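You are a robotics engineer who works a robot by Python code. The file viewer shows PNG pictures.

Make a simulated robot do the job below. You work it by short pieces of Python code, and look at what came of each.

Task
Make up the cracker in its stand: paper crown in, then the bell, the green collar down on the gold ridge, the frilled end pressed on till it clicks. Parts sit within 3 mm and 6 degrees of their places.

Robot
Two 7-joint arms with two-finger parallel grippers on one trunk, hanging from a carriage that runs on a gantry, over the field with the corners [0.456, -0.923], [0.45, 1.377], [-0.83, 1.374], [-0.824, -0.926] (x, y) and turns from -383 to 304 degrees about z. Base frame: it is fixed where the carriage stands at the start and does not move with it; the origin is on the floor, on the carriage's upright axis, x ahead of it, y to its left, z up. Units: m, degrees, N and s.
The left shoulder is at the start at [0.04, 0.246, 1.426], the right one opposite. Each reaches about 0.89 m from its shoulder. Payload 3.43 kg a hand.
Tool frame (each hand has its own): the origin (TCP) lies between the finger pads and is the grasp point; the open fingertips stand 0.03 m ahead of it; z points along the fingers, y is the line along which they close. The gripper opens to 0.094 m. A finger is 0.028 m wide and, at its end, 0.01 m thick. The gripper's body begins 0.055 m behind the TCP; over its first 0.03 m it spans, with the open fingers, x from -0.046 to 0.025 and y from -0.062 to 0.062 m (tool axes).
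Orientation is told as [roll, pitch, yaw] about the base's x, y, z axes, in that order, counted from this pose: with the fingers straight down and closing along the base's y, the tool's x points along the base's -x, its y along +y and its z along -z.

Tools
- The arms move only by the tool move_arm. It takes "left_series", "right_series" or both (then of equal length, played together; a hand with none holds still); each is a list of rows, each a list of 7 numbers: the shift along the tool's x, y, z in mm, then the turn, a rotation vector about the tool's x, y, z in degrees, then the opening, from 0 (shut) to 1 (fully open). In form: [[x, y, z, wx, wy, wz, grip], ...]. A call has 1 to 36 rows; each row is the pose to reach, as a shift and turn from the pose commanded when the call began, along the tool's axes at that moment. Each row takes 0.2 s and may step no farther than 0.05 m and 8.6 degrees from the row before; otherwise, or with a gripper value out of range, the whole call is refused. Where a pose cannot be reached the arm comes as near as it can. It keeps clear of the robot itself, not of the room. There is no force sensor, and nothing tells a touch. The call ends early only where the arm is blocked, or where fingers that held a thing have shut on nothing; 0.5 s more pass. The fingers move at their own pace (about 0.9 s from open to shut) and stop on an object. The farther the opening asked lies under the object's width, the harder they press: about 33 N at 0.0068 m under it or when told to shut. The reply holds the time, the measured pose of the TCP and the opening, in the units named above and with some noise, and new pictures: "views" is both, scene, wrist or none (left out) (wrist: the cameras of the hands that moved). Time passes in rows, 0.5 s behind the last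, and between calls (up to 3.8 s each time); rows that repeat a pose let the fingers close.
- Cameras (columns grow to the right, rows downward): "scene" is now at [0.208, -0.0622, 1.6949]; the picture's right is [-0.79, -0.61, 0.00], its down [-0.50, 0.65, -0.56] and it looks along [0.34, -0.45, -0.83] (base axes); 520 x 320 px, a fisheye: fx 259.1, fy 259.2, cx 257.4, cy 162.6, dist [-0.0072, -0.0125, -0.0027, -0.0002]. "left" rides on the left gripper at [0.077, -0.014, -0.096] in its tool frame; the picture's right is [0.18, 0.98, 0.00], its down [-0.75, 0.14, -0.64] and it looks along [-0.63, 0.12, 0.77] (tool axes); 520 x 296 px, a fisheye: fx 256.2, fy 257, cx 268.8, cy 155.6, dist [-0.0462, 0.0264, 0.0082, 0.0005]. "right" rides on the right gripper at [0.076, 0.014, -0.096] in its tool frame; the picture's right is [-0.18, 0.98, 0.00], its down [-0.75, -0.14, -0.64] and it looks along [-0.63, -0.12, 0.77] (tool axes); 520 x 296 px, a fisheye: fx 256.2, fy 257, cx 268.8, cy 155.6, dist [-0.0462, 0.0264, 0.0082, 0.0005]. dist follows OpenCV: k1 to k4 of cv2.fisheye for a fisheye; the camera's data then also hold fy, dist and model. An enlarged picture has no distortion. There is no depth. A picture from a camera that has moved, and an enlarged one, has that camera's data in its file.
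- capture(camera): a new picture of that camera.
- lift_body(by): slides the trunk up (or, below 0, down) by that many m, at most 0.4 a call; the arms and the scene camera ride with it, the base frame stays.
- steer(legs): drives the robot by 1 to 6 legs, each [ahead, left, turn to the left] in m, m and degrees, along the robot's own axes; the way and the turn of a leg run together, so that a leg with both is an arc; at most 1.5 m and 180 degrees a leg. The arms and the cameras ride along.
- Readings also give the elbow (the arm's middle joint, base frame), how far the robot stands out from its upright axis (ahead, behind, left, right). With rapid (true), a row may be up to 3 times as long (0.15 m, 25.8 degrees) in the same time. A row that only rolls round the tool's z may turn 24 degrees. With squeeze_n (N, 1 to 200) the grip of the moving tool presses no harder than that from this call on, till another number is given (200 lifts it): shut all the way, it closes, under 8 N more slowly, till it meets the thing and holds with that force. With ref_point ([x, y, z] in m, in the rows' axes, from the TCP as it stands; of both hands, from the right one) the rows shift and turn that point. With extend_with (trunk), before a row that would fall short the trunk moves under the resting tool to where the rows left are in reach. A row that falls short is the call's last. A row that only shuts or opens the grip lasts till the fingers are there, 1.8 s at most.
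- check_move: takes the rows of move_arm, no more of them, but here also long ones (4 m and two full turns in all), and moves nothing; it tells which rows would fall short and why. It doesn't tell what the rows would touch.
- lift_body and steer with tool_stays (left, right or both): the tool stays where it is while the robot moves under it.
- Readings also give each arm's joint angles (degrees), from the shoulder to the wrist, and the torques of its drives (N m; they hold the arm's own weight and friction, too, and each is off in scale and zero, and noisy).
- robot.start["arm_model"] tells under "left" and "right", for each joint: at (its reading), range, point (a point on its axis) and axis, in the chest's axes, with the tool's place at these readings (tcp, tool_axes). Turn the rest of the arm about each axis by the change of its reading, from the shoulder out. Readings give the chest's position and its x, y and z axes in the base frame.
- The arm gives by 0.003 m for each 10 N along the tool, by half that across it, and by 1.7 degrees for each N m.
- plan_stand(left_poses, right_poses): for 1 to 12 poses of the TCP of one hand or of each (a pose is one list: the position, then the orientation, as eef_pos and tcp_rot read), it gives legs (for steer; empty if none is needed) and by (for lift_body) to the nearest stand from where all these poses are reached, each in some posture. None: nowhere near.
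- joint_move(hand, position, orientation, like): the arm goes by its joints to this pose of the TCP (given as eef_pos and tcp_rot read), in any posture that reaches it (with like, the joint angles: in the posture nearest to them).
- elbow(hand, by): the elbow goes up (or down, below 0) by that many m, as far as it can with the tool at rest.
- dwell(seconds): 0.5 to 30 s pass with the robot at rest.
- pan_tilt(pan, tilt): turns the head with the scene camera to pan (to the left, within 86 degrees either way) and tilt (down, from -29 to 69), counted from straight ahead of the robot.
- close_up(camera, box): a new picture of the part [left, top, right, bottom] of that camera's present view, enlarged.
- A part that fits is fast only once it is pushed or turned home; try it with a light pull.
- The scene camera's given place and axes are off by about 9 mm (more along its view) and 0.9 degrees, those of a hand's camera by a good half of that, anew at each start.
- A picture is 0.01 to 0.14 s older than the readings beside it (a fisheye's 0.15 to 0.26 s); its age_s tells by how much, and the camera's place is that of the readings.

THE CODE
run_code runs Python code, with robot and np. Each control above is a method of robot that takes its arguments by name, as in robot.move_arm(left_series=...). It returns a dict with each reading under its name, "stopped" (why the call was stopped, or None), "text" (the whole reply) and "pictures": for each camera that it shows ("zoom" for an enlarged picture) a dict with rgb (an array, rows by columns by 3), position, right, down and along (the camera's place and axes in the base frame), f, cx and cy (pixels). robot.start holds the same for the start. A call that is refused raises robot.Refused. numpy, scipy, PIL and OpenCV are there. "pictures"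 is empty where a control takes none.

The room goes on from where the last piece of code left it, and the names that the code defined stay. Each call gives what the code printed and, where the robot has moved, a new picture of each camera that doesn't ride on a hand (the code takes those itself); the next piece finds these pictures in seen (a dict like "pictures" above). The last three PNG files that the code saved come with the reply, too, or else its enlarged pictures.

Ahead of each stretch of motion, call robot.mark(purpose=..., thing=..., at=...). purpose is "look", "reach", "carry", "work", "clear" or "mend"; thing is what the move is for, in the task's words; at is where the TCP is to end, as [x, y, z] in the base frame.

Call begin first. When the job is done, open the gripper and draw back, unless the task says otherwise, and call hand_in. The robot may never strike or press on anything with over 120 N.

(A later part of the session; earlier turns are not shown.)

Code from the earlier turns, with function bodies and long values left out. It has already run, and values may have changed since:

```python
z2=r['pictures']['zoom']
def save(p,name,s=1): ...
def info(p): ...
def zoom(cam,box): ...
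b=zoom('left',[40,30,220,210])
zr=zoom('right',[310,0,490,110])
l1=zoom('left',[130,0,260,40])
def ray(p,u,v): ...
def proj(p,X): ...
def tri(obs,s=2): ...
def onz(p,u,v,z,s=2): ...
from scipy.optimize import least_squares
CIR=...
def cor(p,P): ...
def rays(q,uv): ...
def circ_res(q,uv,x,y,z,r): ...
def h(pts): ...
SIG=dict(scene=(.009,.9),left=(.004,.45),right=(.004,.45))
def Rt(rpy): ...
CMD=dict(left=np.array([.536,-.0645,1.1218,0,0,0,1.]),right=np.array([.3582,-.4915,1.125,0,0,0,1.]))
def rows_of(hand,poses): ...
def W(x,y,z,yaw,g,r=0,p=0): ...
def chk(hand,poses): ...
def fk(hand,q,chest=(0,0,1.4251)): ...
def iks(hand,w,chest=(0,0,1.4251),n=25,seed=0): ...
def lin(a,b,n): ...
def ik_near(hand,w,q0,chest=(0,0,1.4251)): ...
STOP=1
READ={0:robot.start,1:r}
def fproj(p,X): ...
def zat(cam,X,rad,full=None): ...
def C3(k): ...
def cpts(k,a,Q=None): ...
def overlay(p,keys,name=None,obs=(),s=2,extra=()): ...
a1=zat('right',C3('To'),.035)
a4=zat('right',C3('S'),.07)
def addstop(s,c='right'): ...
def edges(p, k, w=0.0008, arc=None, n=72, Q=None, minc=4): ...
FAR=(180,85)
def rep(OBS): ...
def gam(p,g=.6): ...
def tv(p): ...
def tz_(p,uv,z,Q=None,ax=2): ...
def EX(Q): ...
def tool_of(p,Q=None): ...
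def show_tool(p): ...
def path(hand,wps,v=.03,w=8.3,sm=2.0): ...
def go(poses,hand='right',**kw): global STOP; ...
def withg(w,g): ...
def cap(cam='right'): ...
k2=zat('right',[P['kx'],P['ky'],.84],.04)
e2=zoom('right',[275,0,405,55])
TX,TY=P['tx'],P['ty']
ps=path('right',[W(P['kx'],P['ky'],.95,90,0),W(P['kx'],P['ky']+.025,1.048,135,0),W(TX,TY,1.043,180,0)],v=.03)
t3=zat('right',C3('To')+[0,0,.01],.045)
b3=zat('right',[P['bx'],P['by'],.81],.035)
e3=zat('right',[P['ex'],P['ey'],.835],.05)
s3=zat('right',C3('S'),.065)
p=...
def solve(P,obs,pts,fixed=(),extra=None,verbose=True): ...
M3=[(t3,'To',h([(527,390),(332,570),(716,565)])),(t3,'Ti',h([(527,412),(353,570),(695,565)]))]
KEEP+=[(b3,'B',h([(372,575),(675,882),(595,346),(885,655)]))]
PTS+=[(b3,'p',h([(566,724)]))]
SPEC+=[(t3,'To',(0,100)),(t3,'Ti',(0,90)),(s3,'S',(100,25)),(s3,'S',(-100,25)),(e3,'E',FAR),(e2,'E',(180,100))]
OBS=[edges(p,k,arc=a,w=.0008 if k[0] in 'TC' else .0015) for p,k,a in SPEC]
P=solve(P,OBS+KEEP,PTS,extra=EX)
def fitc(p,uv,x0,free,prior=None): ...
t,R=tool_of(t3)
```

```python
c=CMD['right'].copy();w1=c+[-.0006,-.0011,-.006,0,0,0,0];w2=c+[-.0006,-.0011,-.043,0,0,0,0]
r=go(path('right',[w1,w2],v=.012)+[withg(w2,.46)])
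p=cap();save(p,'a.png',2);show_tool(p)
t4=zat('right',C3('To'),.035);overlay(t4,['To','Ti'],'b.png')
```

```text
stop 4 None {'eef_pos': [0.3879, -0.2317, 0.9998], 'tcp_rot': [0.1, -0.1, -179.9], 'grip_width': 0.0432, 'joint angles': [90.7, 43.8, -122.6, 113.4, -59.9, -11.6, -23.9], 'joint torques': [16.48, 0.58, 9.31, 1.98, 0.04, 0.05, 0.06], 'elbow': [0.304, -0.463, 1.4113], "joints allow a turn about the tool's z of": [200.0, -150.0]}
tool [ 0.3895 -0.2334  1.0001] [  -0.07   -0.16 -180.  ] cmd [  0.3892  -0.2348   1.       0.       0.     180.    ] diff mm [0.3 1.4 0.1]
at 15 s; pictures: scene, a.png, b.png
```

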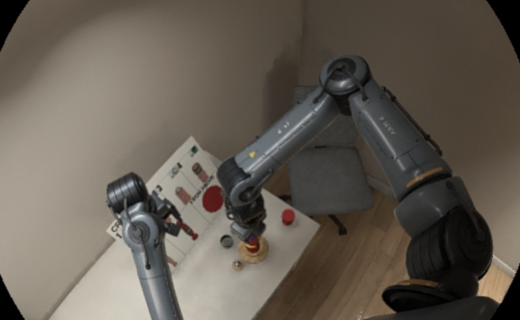

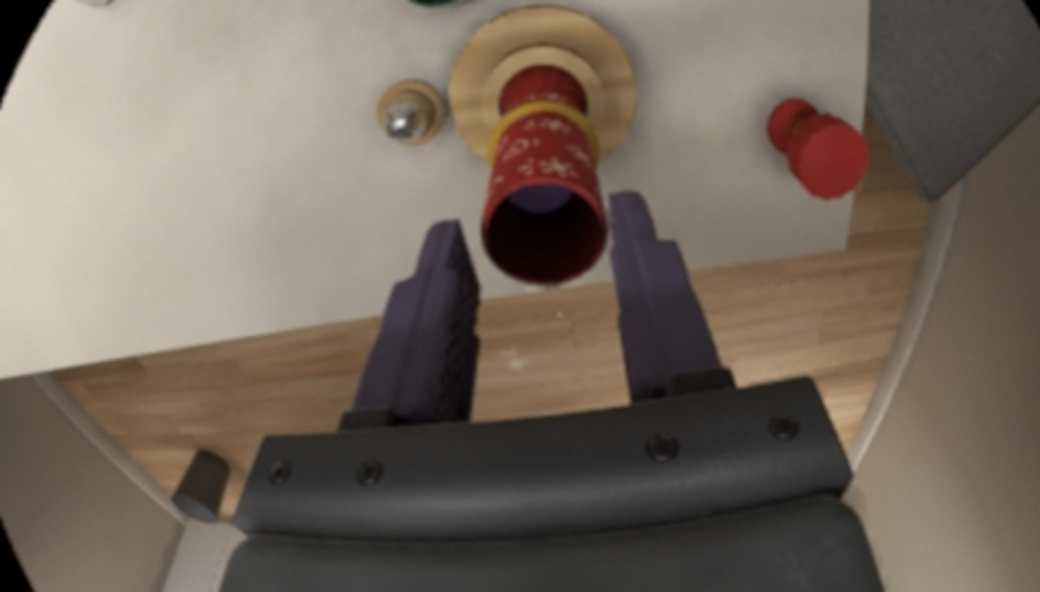

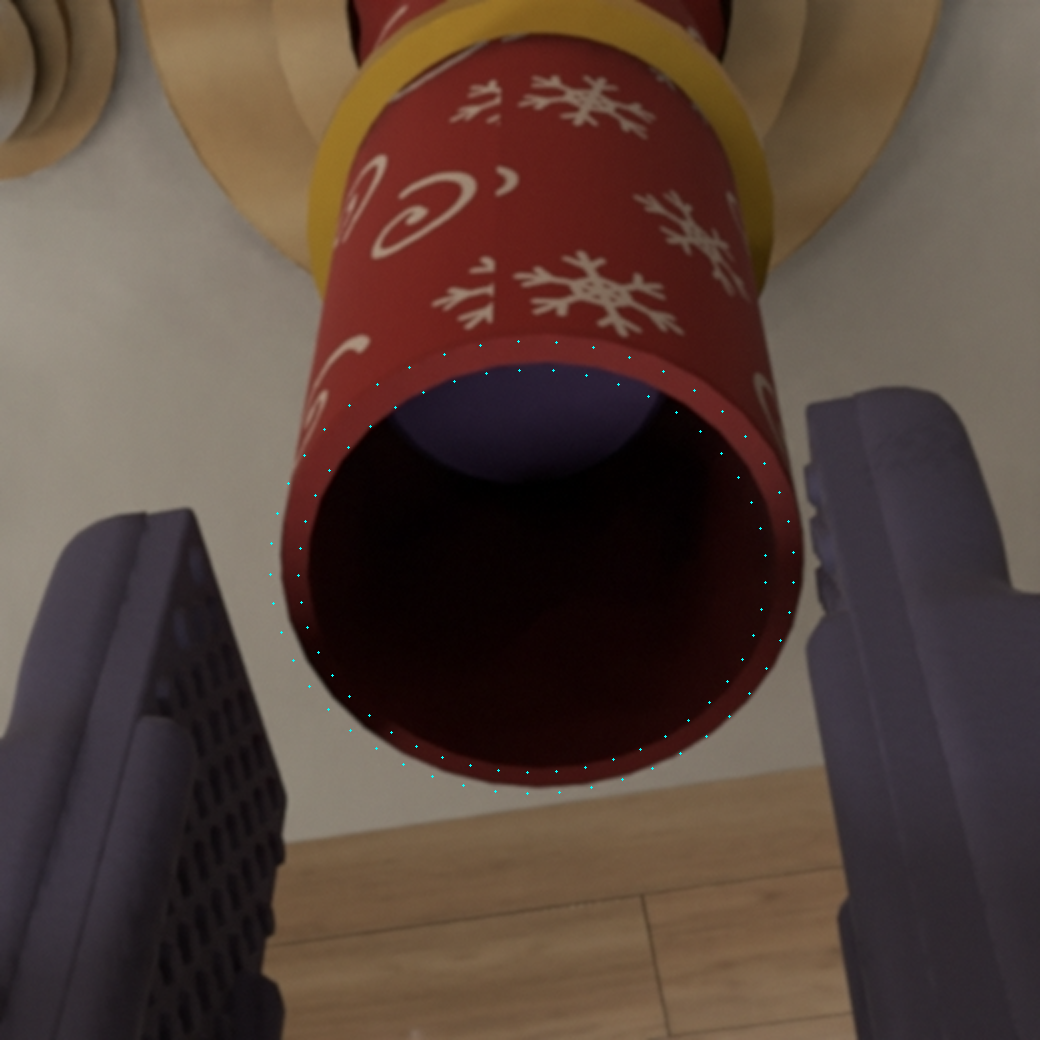

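```python
addstop(4)
b4=zat('right',[P['bx'],P['by'],.81],.035);e4=zat('right',[P['ex'],P['ey'],.835],.045);s4=zat('right',C3('S'),.065)
M4=[(t4,'To',h([(545,335),(281,560),(803,560),(542,786)])),(t4,'Ti',h([(545,362),(309,560),(775,560),(542,766)]))]
P=solve(P,OBS+KEEP+M4,PTS,extra=EX,verbose=False)
SPEC+=[(t4,'To',None),(t4,'Ti',None),(s4,'S',(100,25)),(s4,'S',(-100,25)),(e4,'E',FAR),(b4,'B',(110,20)),(b4,'B',(-110,20))]
OBS=[edges(p,k,arc=a,w=.0008 if k[0] in 'TC' else .0015) for p,k,a in SPEC]
P=solve(P,OBS+KEEP,PTS,extra=EX)
print('crown top',fitc(t4,h([(394,415),(440,462),(520,482),(600,463),(657,403)]),[P['tx'],P['ty'],.92,.0148],[1,2]))
print('ridge top',fitc(t4,h([(308,215),(773,215),(545,34),(400,92),(680,88)]),[P['tx'],P['ty'],.91,.02],[2]),fitc(t4,h([(545,34),(400,92),(680,88)]),[P['tx'],P['ty'],.91,.02],[2]))
overlay(b4,['B'],'a.png',extra=[np.array([[P['px'],P['py'],P['pz']]])]);overlay(e4,['E'],'b.png')
P_=dict(P);P.update(gz=.91,gr=.024);CIR['G']=('tx','ty','gz','gr');CIR['Gi']=('tx','ty','gz','tro');overlay(a4,['G','Gi'],'c.png')
```

```text
cost 128.0 tx=389.5±0.4 ty=-233.9±0.5 tz=965.9±1.3 tro=20.0±0.1 tri=17.8±0.1 sx=389.7±0.5 sy=-233.6±0.5 sz=810.5±1.6 sr=54.5±0.2 s2z=825.0±100.0 s2r=33.0±100.0 cx=478.8±0.6 cy=-193.3±0.7 cz=829.5±1.6 cro=22.2±0.1 cri=20.6±0.1 kx=393.1±0.4 ky=-317.4±0.4 kz=853.5±1.6 kr=14.8±0.2 ex=353.2±0.5 ey=-391.2±0.5 ez=865.6±1.6 er=23.4±0.3 bx=394.3±0.6 by=-152.0±0.8 bz=803.8±1.7 br=21.8±0.1 px=393.7±0.6 py=-151.8±0.8 pz=830.3±1.6 table=799.8±1.7 right0=0.5±0.4 right1=-1.1±0.7 right2=-8.2±1.1 right3=0.6±1.3 right4=-7.2±1.9 right5=-3.6±1.8 kb=800.5±1.8 fw=13.4±0.2 fy=47.3±0.3 fz=30.1±0.9 wx=24.0±0.9 wz=-63.0±1.2 wa=39.0±0.6 wb=21.3±0.3
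[[-0.2  0.1 -0.1 -0.6  2.3 -1.2]
 [ 0.5  0.5  0.1  1.6 -2.2  1.8]
 [-0.1 -0.  -0.   0.  -0.   0. ]
 [-0.   0.1  0.  -0.1 -0.   0. ]
 [ 0.8 -0.9 -0.1 -0.5 -0.6 -0. ]
 [-0.6  0.2 -0.  -0.4  0.8 -0.9]]
crown top (array([ 0.3895, -0.232 ,  0.9234,  0.0148]), 0.81)
ridge top (array([ 0.3895, -0.2339,  0.9017,  0.02  ]), 0.49) (array([ 0.3895, -0.2339,  0.9016,  0.02  ]), 0.24)
at 15 s; pictures: a.png, b.png, c.png
```

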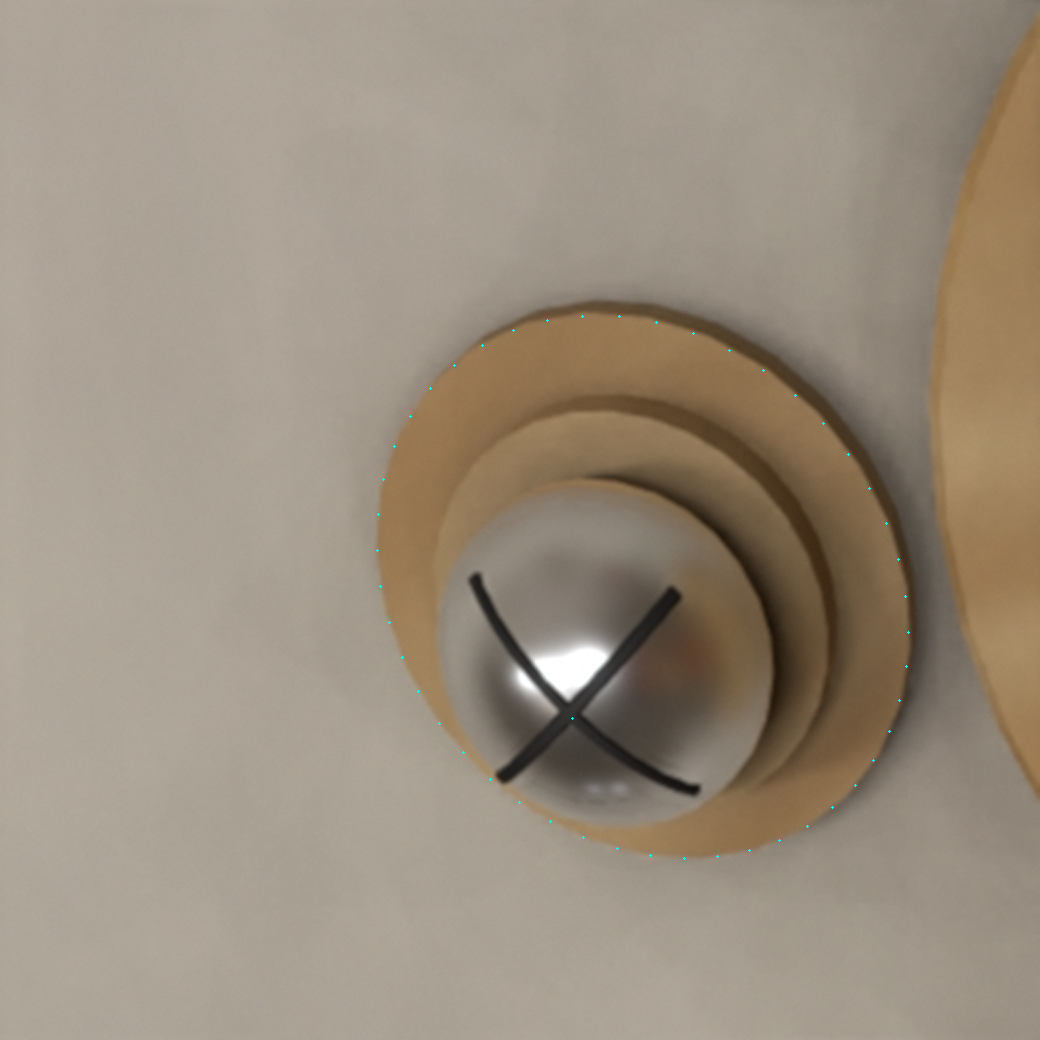

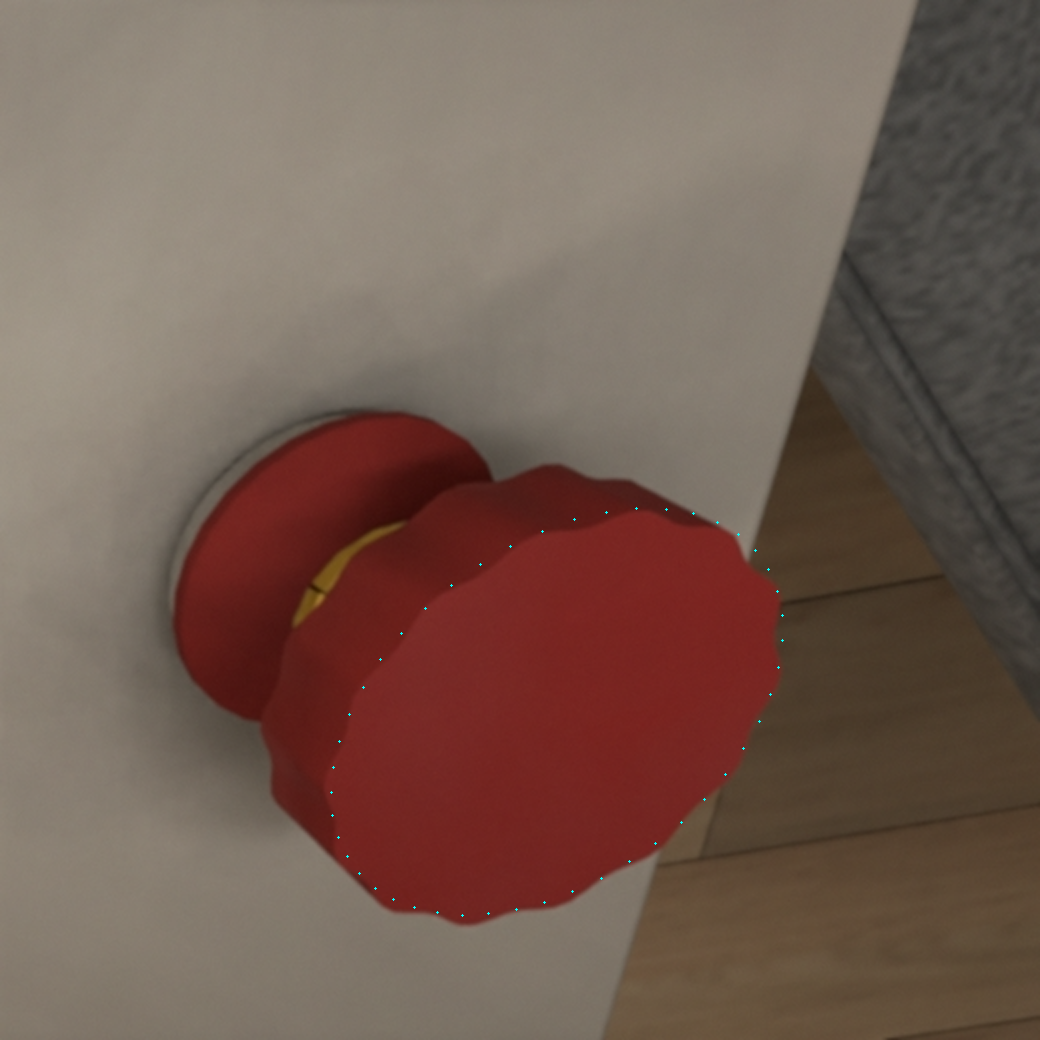

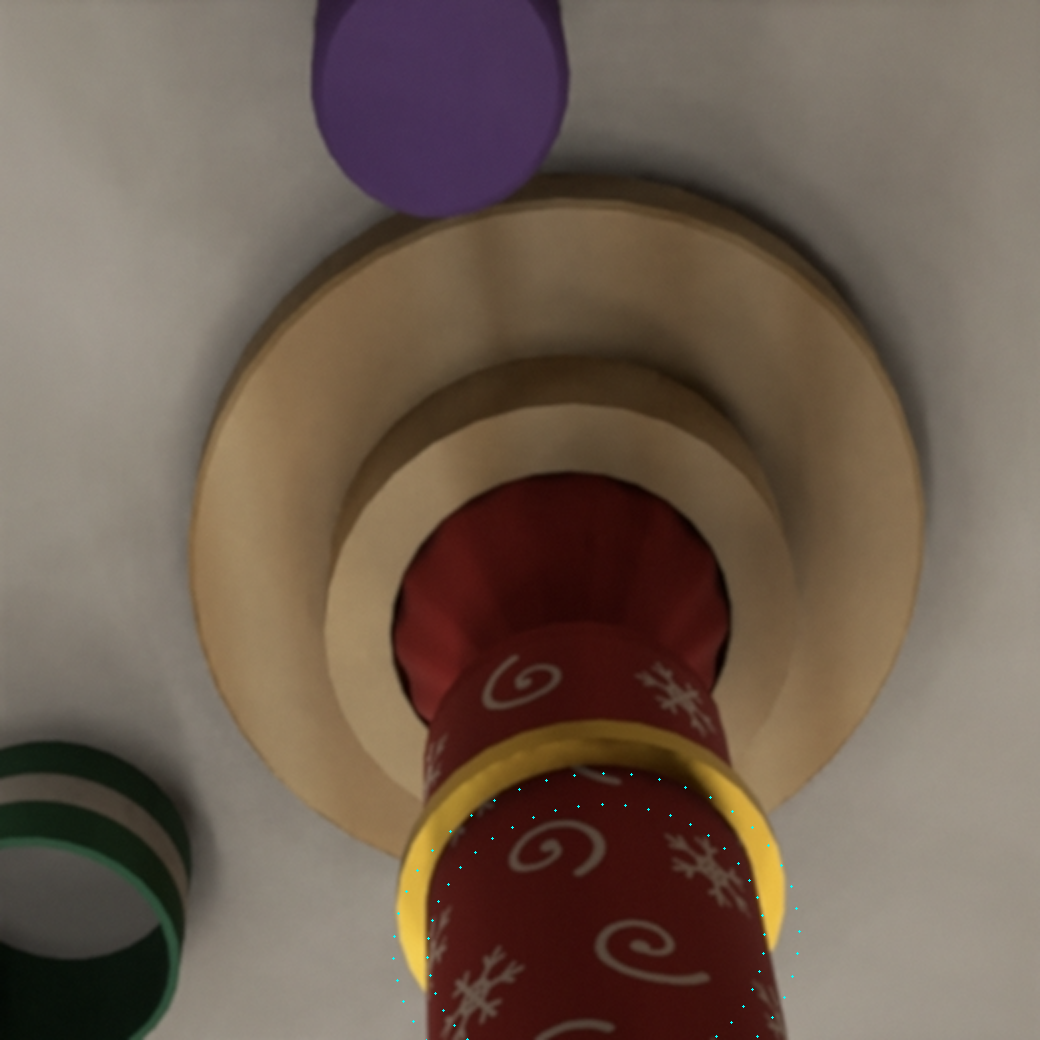

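```python
P['gz']=.9016
print('ring',fitc(b4,h([(600,410),(828,640),(436,600),(480,463),(760,485)]),[P['bx'],P['by'],.81,.016],[2,3]))
BX,BY=.394,-.152
OFF=np.array([.0003,.0012,0,0,0,0,0])   # tool minus command
robot.mark(purpose='reach',thing='bell',at=[BX,BY,.842])
c=CMD['right']
wp=[c+[0,.004,.016,0,0,10,0],W(BX,BY,1.012,250,.5)-OFF,W(BX,BY,.955,267,.5)-OFF,W(BX,BY,.872,267,.5)-OFF]
ps=path('right',wp,v=.028);print(len(ps))
r=go(ps)
p=cap();save(p,'a.png',2);show_tool(p);addstop(STOP)
b5=zat('right',[BX,BY,.815],.035);overlay(b5,['B'],'b.png',extra=[np.array([[P['px'],P['py'],P['pz']]])])
```

```text
ring (array([ 0.3943, -0.152 ,  0.8083,  0.0159]), 0.38)
16
stop 5 None {'eef_pos': [0.3924, -0.1504, 0.8723], 'tcp_rot': [0.1, 0.0, -93.1], 'grip_width': 0.0461, 'joint angles': [74.5, 24.8, -124.0, 92.3, -49.8, -15.6, -110.7], 'joint torques': [17.49, 0.89, 7.97, 2.58, 0.14, -0.06, 0.06], 'elbow': [0.3394, -0.364, 1.3242], "joints allow a turn about the tool's z of": [310.0, -70.0]}
tool [ 0.3941 -0.1518  0.874 ] [  0.01  -0.05 -93.14] cmd [  0.3937  -0.1532   0.872    0.       0.     267.    ] diff mm [0.4 1.4 2. ]
at 19 s; pictures: scene, a.png, b.png
```

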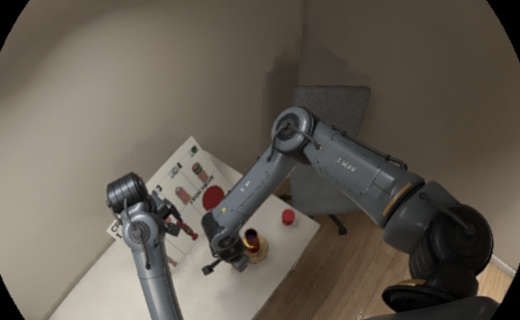

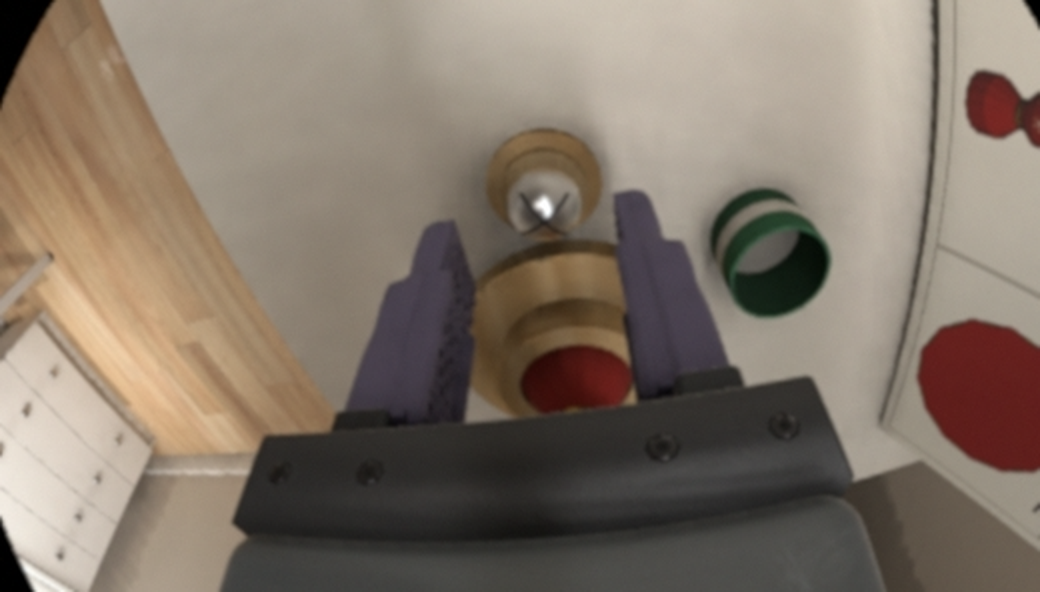

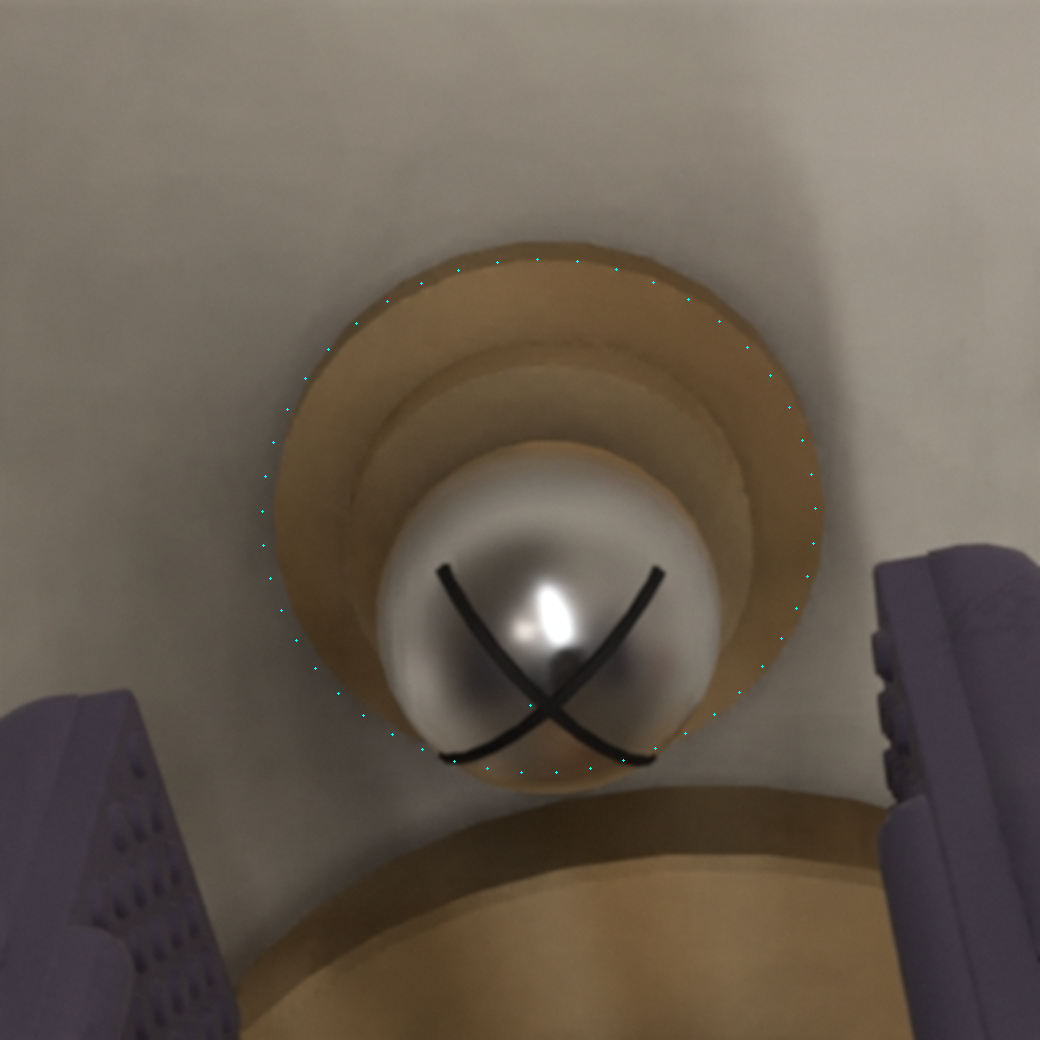

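```python
c5=zat('right',C3('Co')-[0,0,.012],.04);s5=zat('right',[TX,TY,.83],.04)
KEEP+=[(b5,'B',h([(274,520),(823,510),(550,260)]))];PTS+=[(b5,'p',h([(548,707)]))]
P=solve(P,OBS+KEEP,PTS,extra=EX,verbose=False)
SPEC+=[(c5,'Co',FAR),(c5,'Ci',None),(c5,'Cb',(180,35)),(c5,'Cbo',(0,60))]
for it in range(2):
    OBS=[edges(p,k,arc=a,w=.0008 if k[0] in 'TC' else .0015) for p,k,a in SPEC]
    P=solve(P,OBS+KEEP,PTS,extra=EX,verbose=it==1)
overlay(c5,['Co','Ci'],'a.png',obs=OBS);save(gam(s5),'b.png',2)
t,R=tool_of(b5);show_tool(b5)
print('bell top in tool',R.T@(np.array([P['px'],P['py'],P['pz']])-t),'base',R.T@(C3('B')-t))
q=cor(tv(b5),P);d=rays(q,h([(377,617),(721,617),(549,440),(549,793)]));d/=np.linalg.norm(d,axis=1)[:,None];m=d.mean(0);m/=np.linalg.norm(m);ang=np.arccos(d@m);print(ang,q['position']+m*.013/np.sin(ang.mean()))
```

```text
cost 137.0 tx=389.8±0.3 ty=-234.1±0.4 tz=965.9±1.2 tro=20.0±0.1 tri=17.9±0.1 sx=389.9±0.4 sy=-233.9±0.4 sz=810.3±1.3 sr=54.6±0.1 s2z=825.0±100.0 s2r=33.0±100.0 cx=479.2±0.5 cy=-193.7±0.4 cz=829.4±1.3 cro=22.2±0.1 cri=20.6±0.1 kx=393.2±0.4 ky=-317.8±0.4 kz=853.3±1.4 kr=14.9±0.2 ex=353.1±0.5 ey=-391.6±0.5 ez=865.6±1.4 er=23.5±0.3 bx=394.7±0.4 by=-152.0±0.5 bz=803.3±1.3 br=21.9±0.1 px=394.5±0.4 py=-152.1±0.5 pz=830.3±1.3 table=799.6±1.3 right0=0.4±0.4 right1=-1.0±0.7 right2=-9.1±1.0 right3=1.0±1.2 right4=-7.7±1.8 right5=-2.7±1.6 kb=800.2±1.5 fw=13.5±0.2 fy=47.5±0.3 fz=30.1±0.9 wx=24.3±0.9 wz=-63.6±1.2 wa=39.1±0.6 wb=21.4±0.3 gz=901.6±100.0 gr=24.0±100.0
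[[-0.4  0.2  0.  -0.9  1.  -1. ]
 [ 0.4  0.5  0.3  1.9 -2.3  2.1]
 [-0.   0.  -0.  -0.  -0.  -0. ]
 [-0.1  0.   0.1 -0.1 -0.1 -0.1]
 [ 1.  -0.9  0.1 -0.3 -0.6  0.7]
 [-0.4  0.   0.2 -0.4  1.1 -0.7]
 [-0.4  0.1 -0.9 -0.2  0.8 -0.8]]
tool [ 0.3938 -0.1512  0.8747] [  0.01  -0.07 -93.08] cmd [  0.3937  -0.1532   0.872    0.       0.     267.    ] diff mm [0.1 2.  2.7]
bell top in tool [-0.0008  0.0007  0.0444] base [-0.0007  0.0009  0.0714]
[0.0718 0.0718 0.0716 0.0725] [-0.0008  0.0009  0.0576]
at 19 s; pictures: a.png, b.png
```

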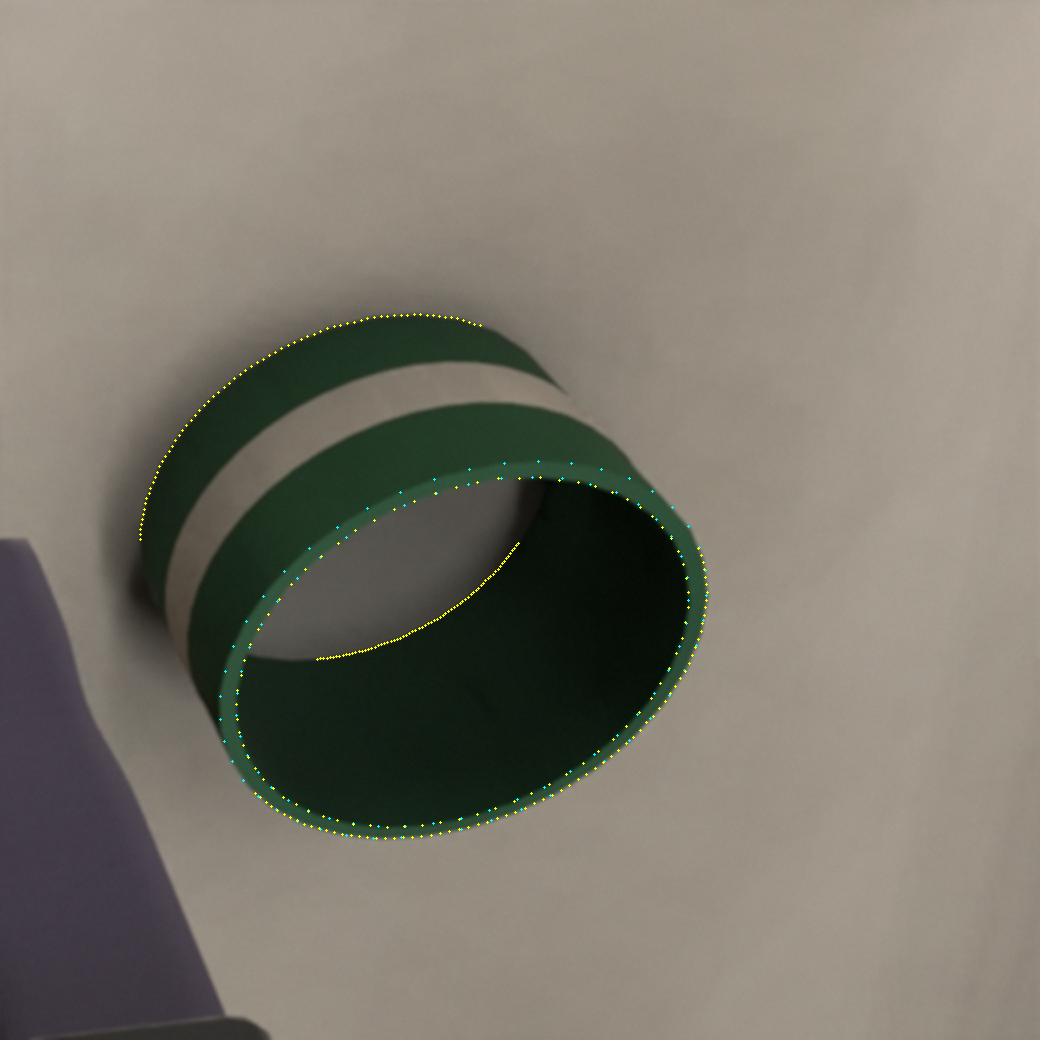

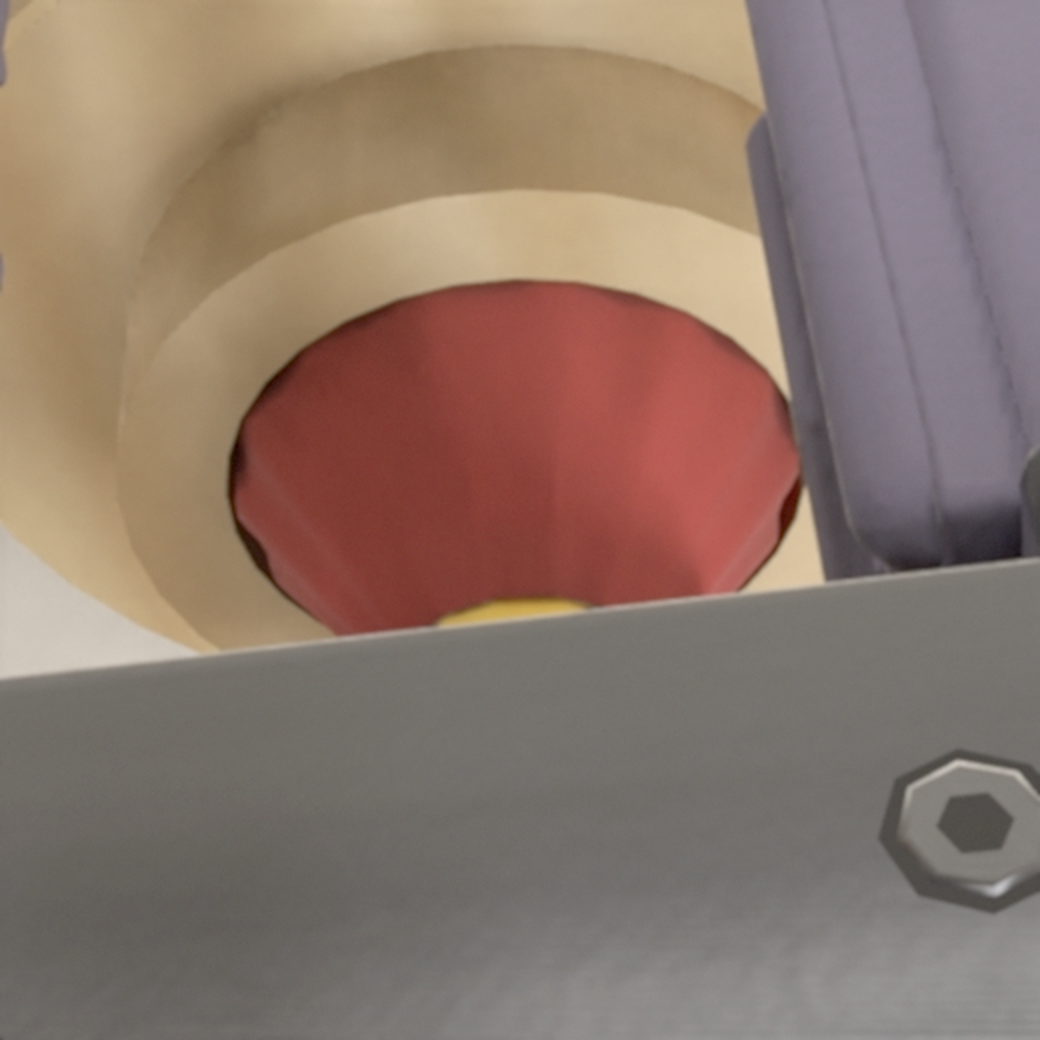

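```python
def rel(dx,dy,dz,g=None,hand='right'):
    c=CMD[hand].copy();c[:3]+=Rt(c[3:6])@np.array([dx,dy,dz])/1000
    if g is not None:c[6]=g
    return c
w=rel(-.7,.9,32.5,.45)
r=go(path('right',[w],v=.014)+[withg(w,0)],squeeze_n=8)
p=cap();save(p,'a.png',2)
assert .022<r['right_grip_width']<.028
TX,TY=P['tx'],P['ty']
robot.mark(purpose='carry',thing='bell',at=[TX,TY,1.0])
c=CMD['right']
r=go(path('right',[W(c[0],c[1],.94,267,0),W(c[0]-.001,c[1]-.012,1.025,248,0),W(TX,TY,1.025,225,0)-OFF,W(TX,TY,1.012,225,0)-OFF],v=[.028,.028,.028,.013]))
p=cap();save(p,'b.png',2);show_tool(p)
t7=zat('right',C3('To'),.035);overlay(t7,['To','Ti'],'c.png')
```

```text
stop 6 None {'eef_pos': [0.393, -0.1518, 0.8389], 'tcp_rot': [0.1, 0.0, -93.1], 'grip_width': 0.0251, 'joint angles': [70.6, 22.7, -125.2, 86.2, -46.3, -15.2, -113.7], 'joint torques': [17.2, 0.09, 7.83, 2.26, 0.09, 0.05, 0.08], 'elbow': [0.3363, -0.3556, 1.2991], "joints allow a turn about the tool's z of": [360.0, -70.0]}
stop 7 None {'eef_pos': [0.3899, -0.2357, 1.0108], 'tcp_rot': [0.1, 0.1, -135.1], 'grip_width': 0.025, 'joint angles': [87.1, 46.7, -115.4, 114.0, -65.2, -12.7, -70.0], 'joint torques': [15.6, -0.07, 9.37, 2.3, 0.15, -0.05, 0.08], 'elbow': [0.2925, -0.4759, 1.4008], "joints allow a turn about the tool's z of": [240.0, -110.0]}
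tool [ 0.3902 -0.235   1.0103] [  -0.04    0.02 -135.1 ] cmd [  0.3895  -0.2353   1.012    0.       0.     225.    ] diff mm [ 0.7  0.3 -1.7]
at 25 s; pictures: scene, a.png, b.png, c.png
```

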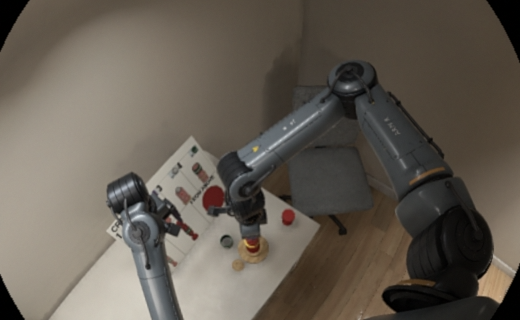

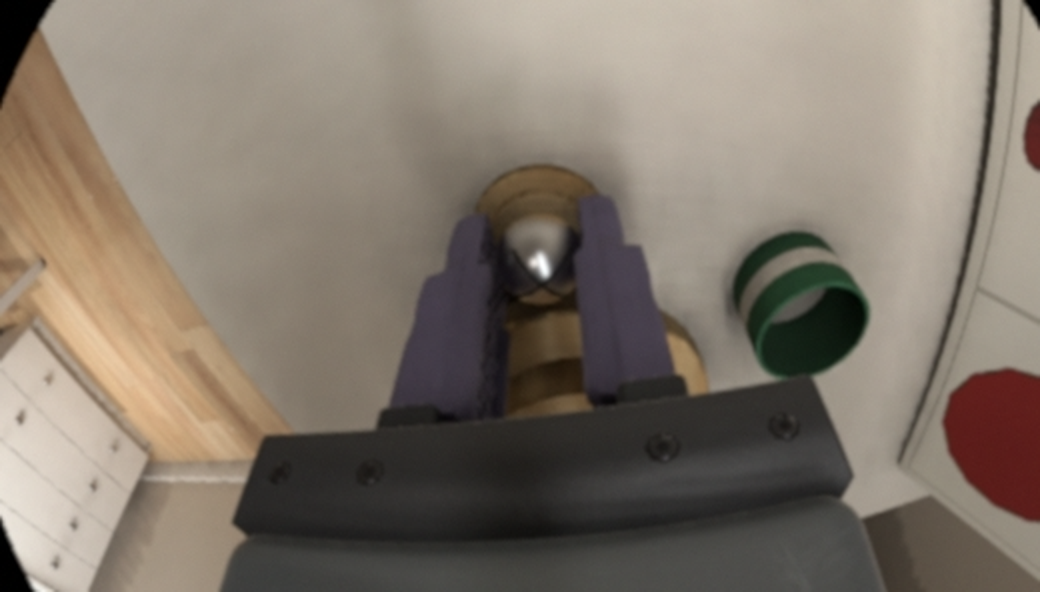

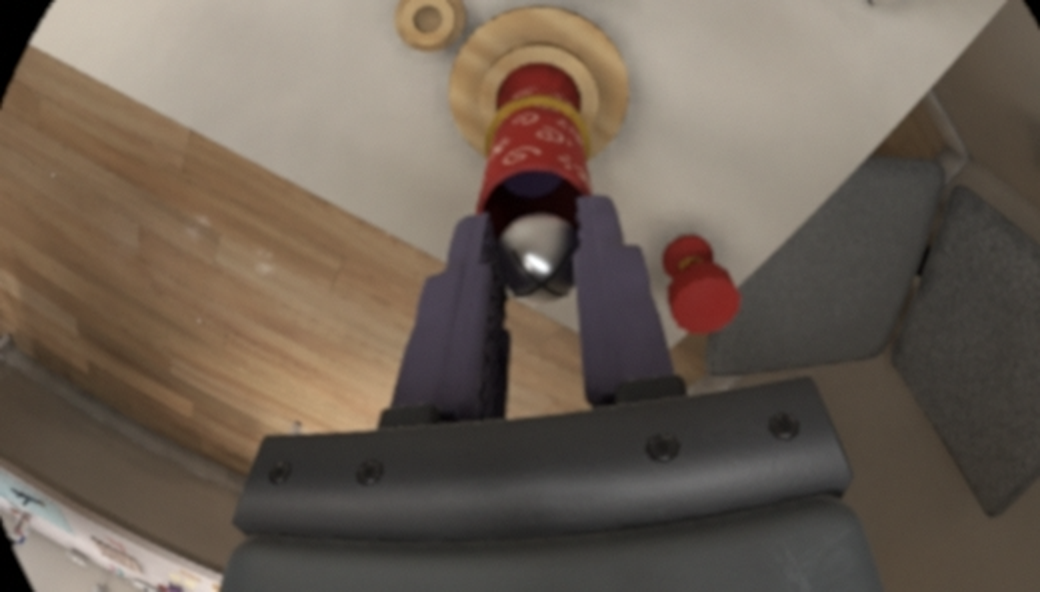

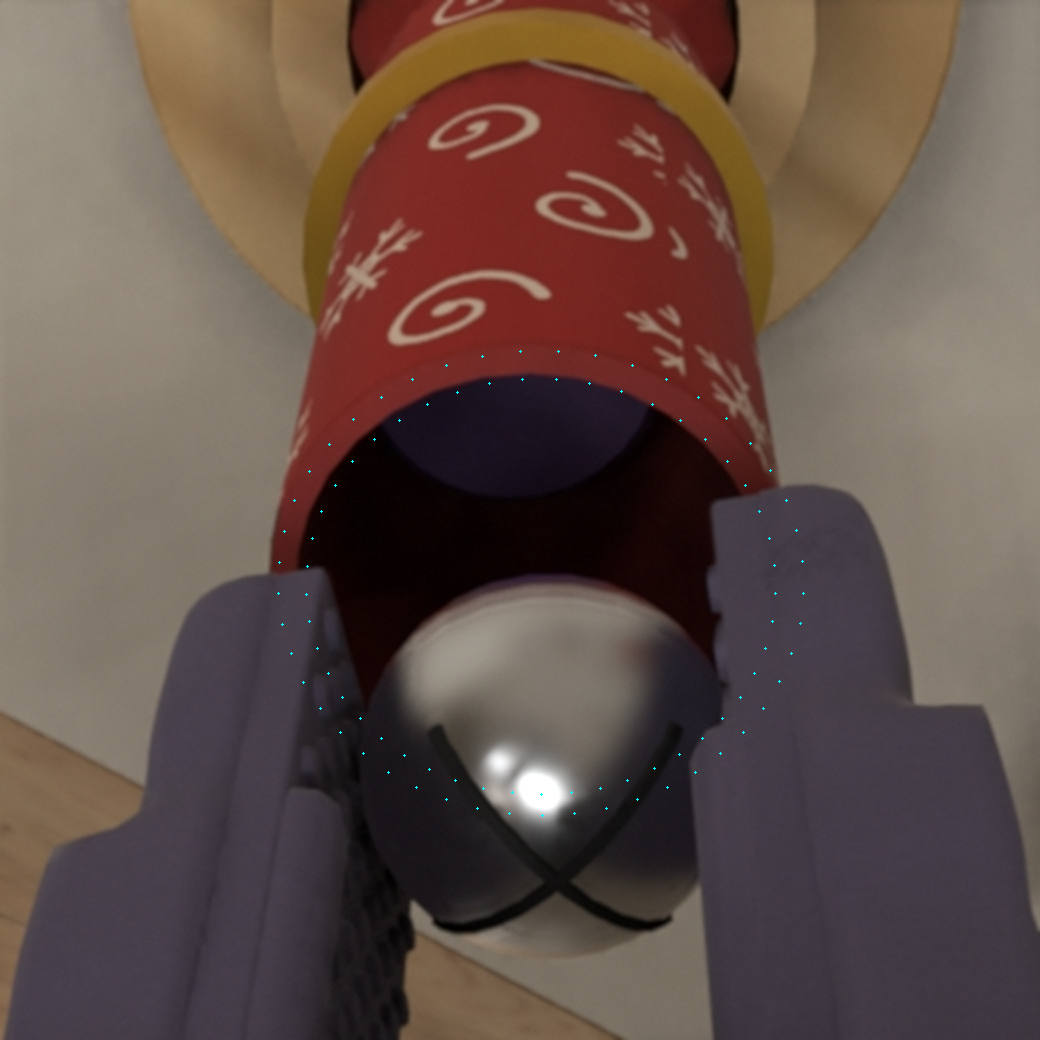

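```python
x,_=fitc(tv(t7),h([(532,374),(300,565),(383,423),(650,404),(742,493),(322,493)]),[0,0,.044,P['tri']],[0,1,2]);print(x,_)
e7=zat('right',[P['ex'],P['ey'],.835],.045)
w=rel(x[0]*1000,x[1]*1000,min(12.5,x[2]*1000-32.5))
r=go(path('right',[w],v=.012)+[withg(w,.5)])
p=cap();show_tool(p);addstop(STOP)
t8=zat('right',C3('To'),.035);overlay(t8,['To','Ti'],'a.png')
s8=zat('right',C3('S'),.065);e8=zat('right',[P['ex'],P['ey'],.835],.045);save(e7,'b.png',2)
```

```text
[-0.     -0.0016  0.046   0.0179] 0.37
stop 8 None {'eef_pos': [0.3886, -0.2339, 0.9998], 'tcp_rot': [0.0, 0.1, -135.0], 'grip_width': 0.0474, 'joint angles': [85.6, 46.1, -115.8, 112.8, -63.9, -13.6, -70.8], 'joint torques': [16.43, 1.05, 9.61, 2.37, 0.06, 0.06, 0.08], 'elbow': [0.2969, -0.4678, 1.393], "joints allow a turn about the tool's z of": [250.0, -110.0]}
tool [ 0.3895 -0.233   0.9994] [  -0.13    0.18 -135.  ] cmd [  0.3883  -0.2341   0.9995   0.       0.     225.    ] diff mm [ 1.2  1.1 -0.1]
at 26 s; pictures: scene, a.png, b.png
```

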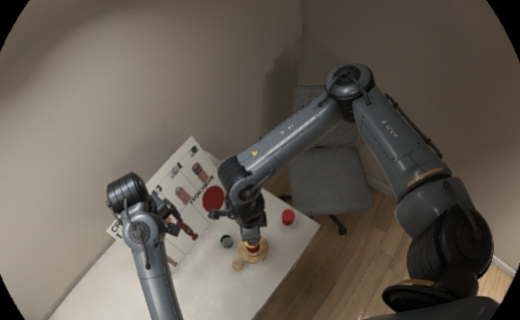

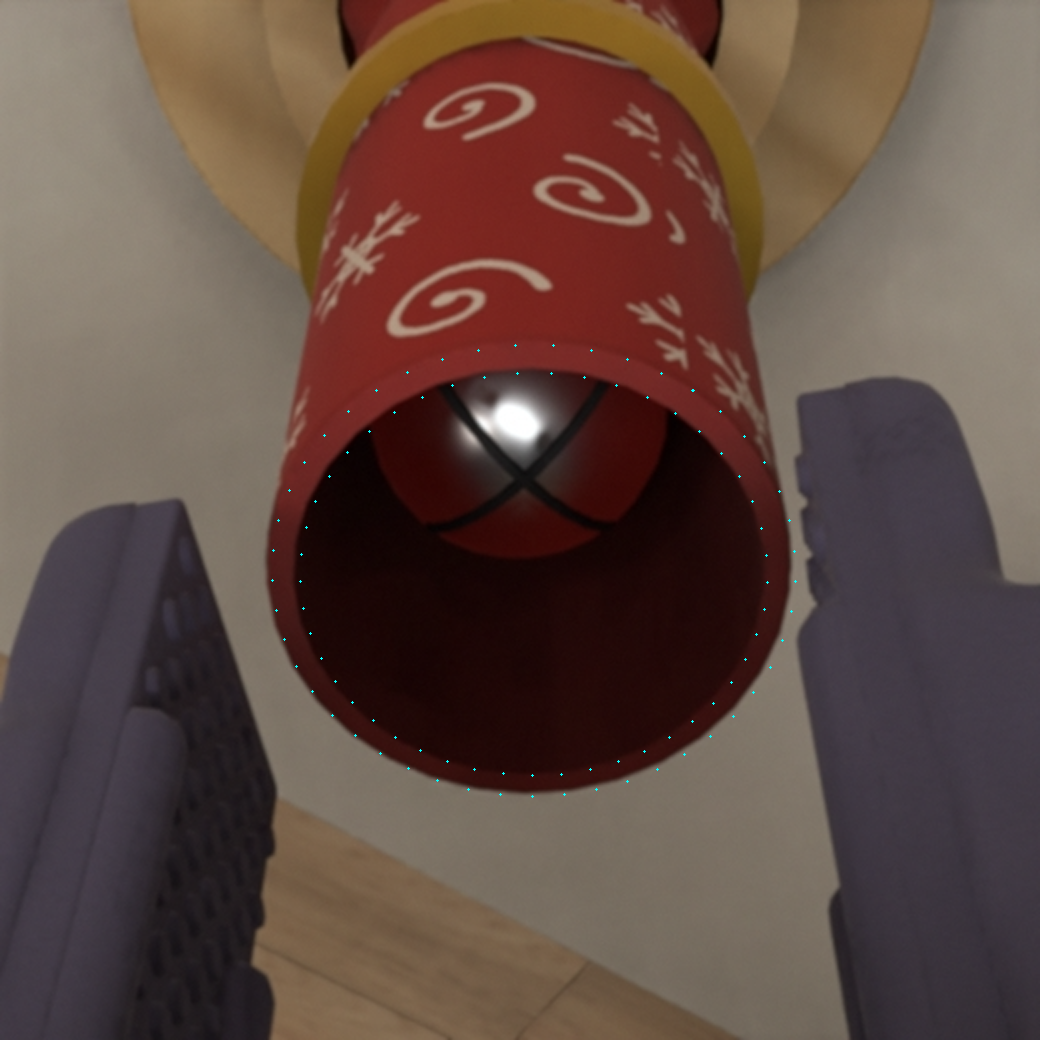

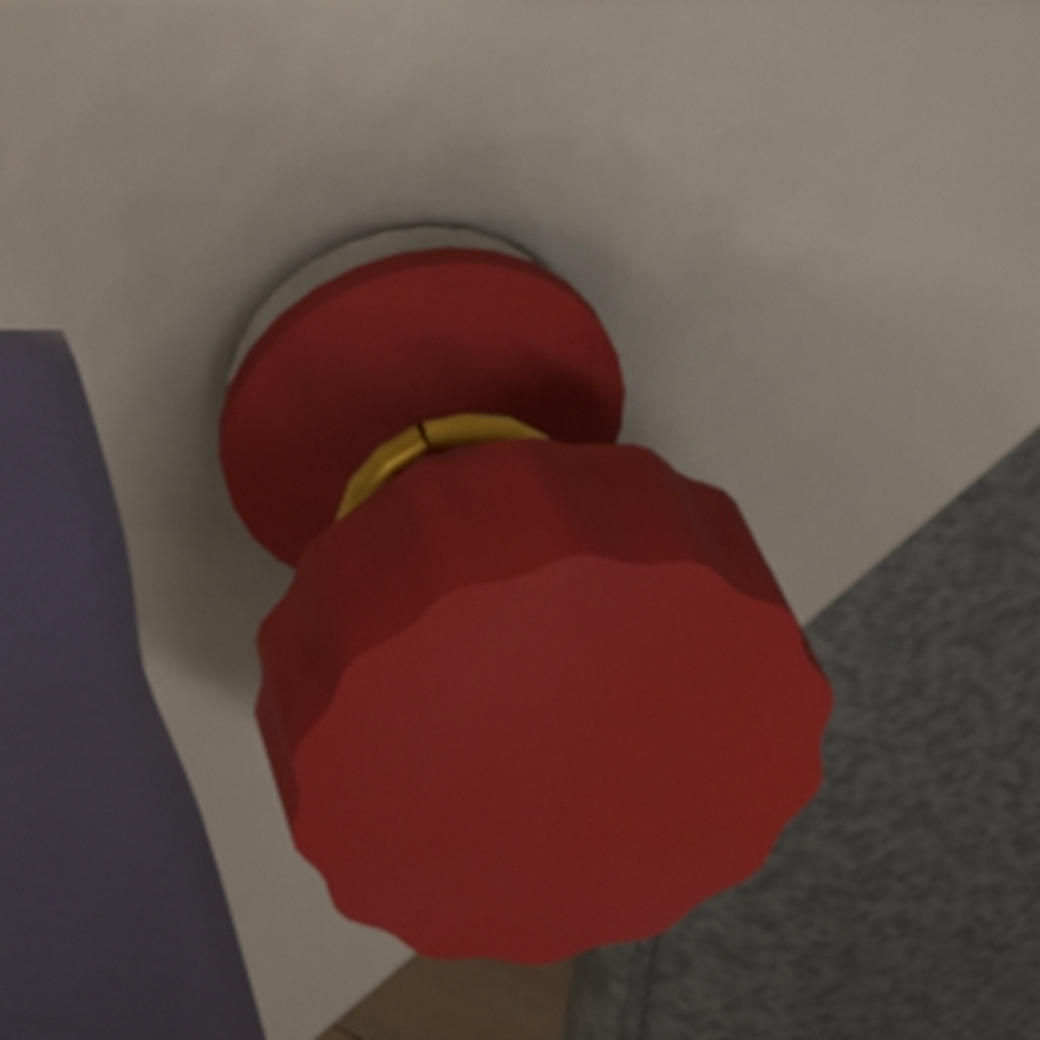

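```python
SPEC+=[(t8,'To',(180,100)),(t8,'Ti',None),(s8,'S',(100,25)),(s8,'S',(-100,25)),(e8,'E',FAR)]
for it in range(2):
    OBS=[edges(p,k,arc=a,w=.0009 if k[0] in 'TC' else .0015) for p,k,a in SPEC]
    P=solve(P,OBS+KEEP,PTS,extra=EX,verbose=it==1)
def ball(p,pts,r=.013):
    q=cor(p,P);d=rays(q,h(pts));d/=np.linalg.norm(d,axis=1)[:,None]
    return least_squares(lambda X:np.linalg.norm(np.cross(d,X-q['position']),axis=1)-r,[TX,TY,.94],x_scale=.001,gtol=1e-14).x
print('bell',ball(t8,[(372,432),(667,420),(520,558),(398,497),(645,490)]),C3('To'))
ub=lambda u,v:(519-u*520/900,519-v*520/900)
print(tri([(z2,341,47),(b,*ub(736,60))],s=1),tri([(z2,455,198),(b,*ub(450,679))],s=1))
print(onz(cor(l1,P),0,663,.8),onz(cor(l1,P),1039,781,.8))
```

```text
cost 150.3 tx=389.8±0.3 ty=-233.9±0.3 tz=965.8±1.2 tro=20.0±0.1 tri=17.9±0.1 sx=389.9±0.3 sy=-233.8±0.3 sz=810.3±1.3 sr=54.7±0.1 s2z=825.0±100.0 s2r=33.0±100.0 cx=479.1±0.4 cy=-193.6±0.4 cz=829.5±1.3 cro=22.2±0.1 cri=20.6±0.1 kx=393.2±0.3 ky=-317.8±0.3 kz=853.4±1.4 kr=14.9±0.2 ex=353.0±0.5 ey=-391.6±0.5 ez=865.6±1.4 er=23.5±0.3 bx=394.6±0.4 by=-152.0±0.4 bz=803.4±1.3 br=21.9±0.1 px=394.4±0.4 py=-152.0±0.4 pz=830.3±1.3 table=799.7±1.3 right0=0.3±0.4 right1=-1.1±0.7 right2=-9.1±1.0 right3=0.6±1.2 right4=-7.1±1.7 right5=-2.7±1.6 kb=800.3±1.5 fw=13.5±0.2 fy=47.6±0.3 fz=30.1±0.9 wx=24.6±0.9 wz=-63.7±1.2 wa=39.0±0.6 wb=21.3±0.3 gz=901.6±100.0 gr=24.0±100.0
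[[-0.4  0.2  0.  -0.8  0.9 -0.9]
 [ 0.4  0.5  0.3  1.8 -2.5  1.9]
 [-0.   0.  -0.  -0.  -0.  -0. ]
 [-0.1  0.1  0.1 -0.1 -0.1 -0. ]
 [ 0.9 -1.   0.  -0.4 -0.5  0.9]
 [-0.5 -0.   0.2 -0.6  1.2 -0.5]
 [-0.5  0.1 -1.  -0.1  0.7 -0.8]
 [ 0.3  0.1  0.2  0.3  0.1 -0.2]]
bell [ 0.3895 -0.2331  0.937 ] [ 0.3898 -0.2339  0.9658]
(array([ 0.7127, -0.3447,  1.0723]), [0.0148, 0.0148]) (array([ 0.5959, -0.3995,  0.7403]), [0.0125, 0.0125])
[ 0.5831 -0.3341  0.8   ] [ 0.5622 -0.0823  0.8   ]
at 26 s; pictures: none, as the robot has not moved
```

```python
CX,CY=P['cx'],P['cy'];TX,TY=P['tx'],P['ty'];OFF=np.array([.0005,.0013,0,0,0,0,0])
robot.mark(purpose='reach',thing='green collar',at=[CX,CY,.839])
c=CMD['right'];w=W(CX,CY,.839,204,.7)-OFF
r=go(path('right',[c+[.006,.003,.016,0,0,-3,.03],W(CX,CY,1.012,206,.7)-OFF,W(CX,CY,.88,204,.7)-OFF,w],v=[.02,.03,.032,.02])+[withg(w,0)],squeeze_n=8)
p=cap();save(p,'a.png',2);show_tool(p);addstop(STOP)
c9=zat('right',C3('Co')-[0,0,.012],.038);overlay(c9,['Co','Ci','Cbo'],'b.png')
```

```text
stop 9 None {'eef_pos': [0.4777, -0.1915, 0.84], 'tcp_rot': [0.1, -0.1, -155.7], 'grip_width': 0.0438, 'joint angles': [67.5, 23.2, -116.2, 68.6, -50.3, -7.6, -66.5], 'joint torques': [19.13, 0.88, 7.91, 0.71, 0.08, 0.08, 0.05], 'elbow': [0.3313, -0.3526, 1.2931], "joints allow a turn about the tool's z of": [360.0, -120.0]}
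tool [ 0.479  -0.1927  0.84  ] [   0.19    0.06 -155.74] cmd [  0.4786  -0.1949   0.839    0.       0.     204.    ] diff mm [0.4 2.2 1. ]
at 31 s; pictures: scene, a.png, b.png
```

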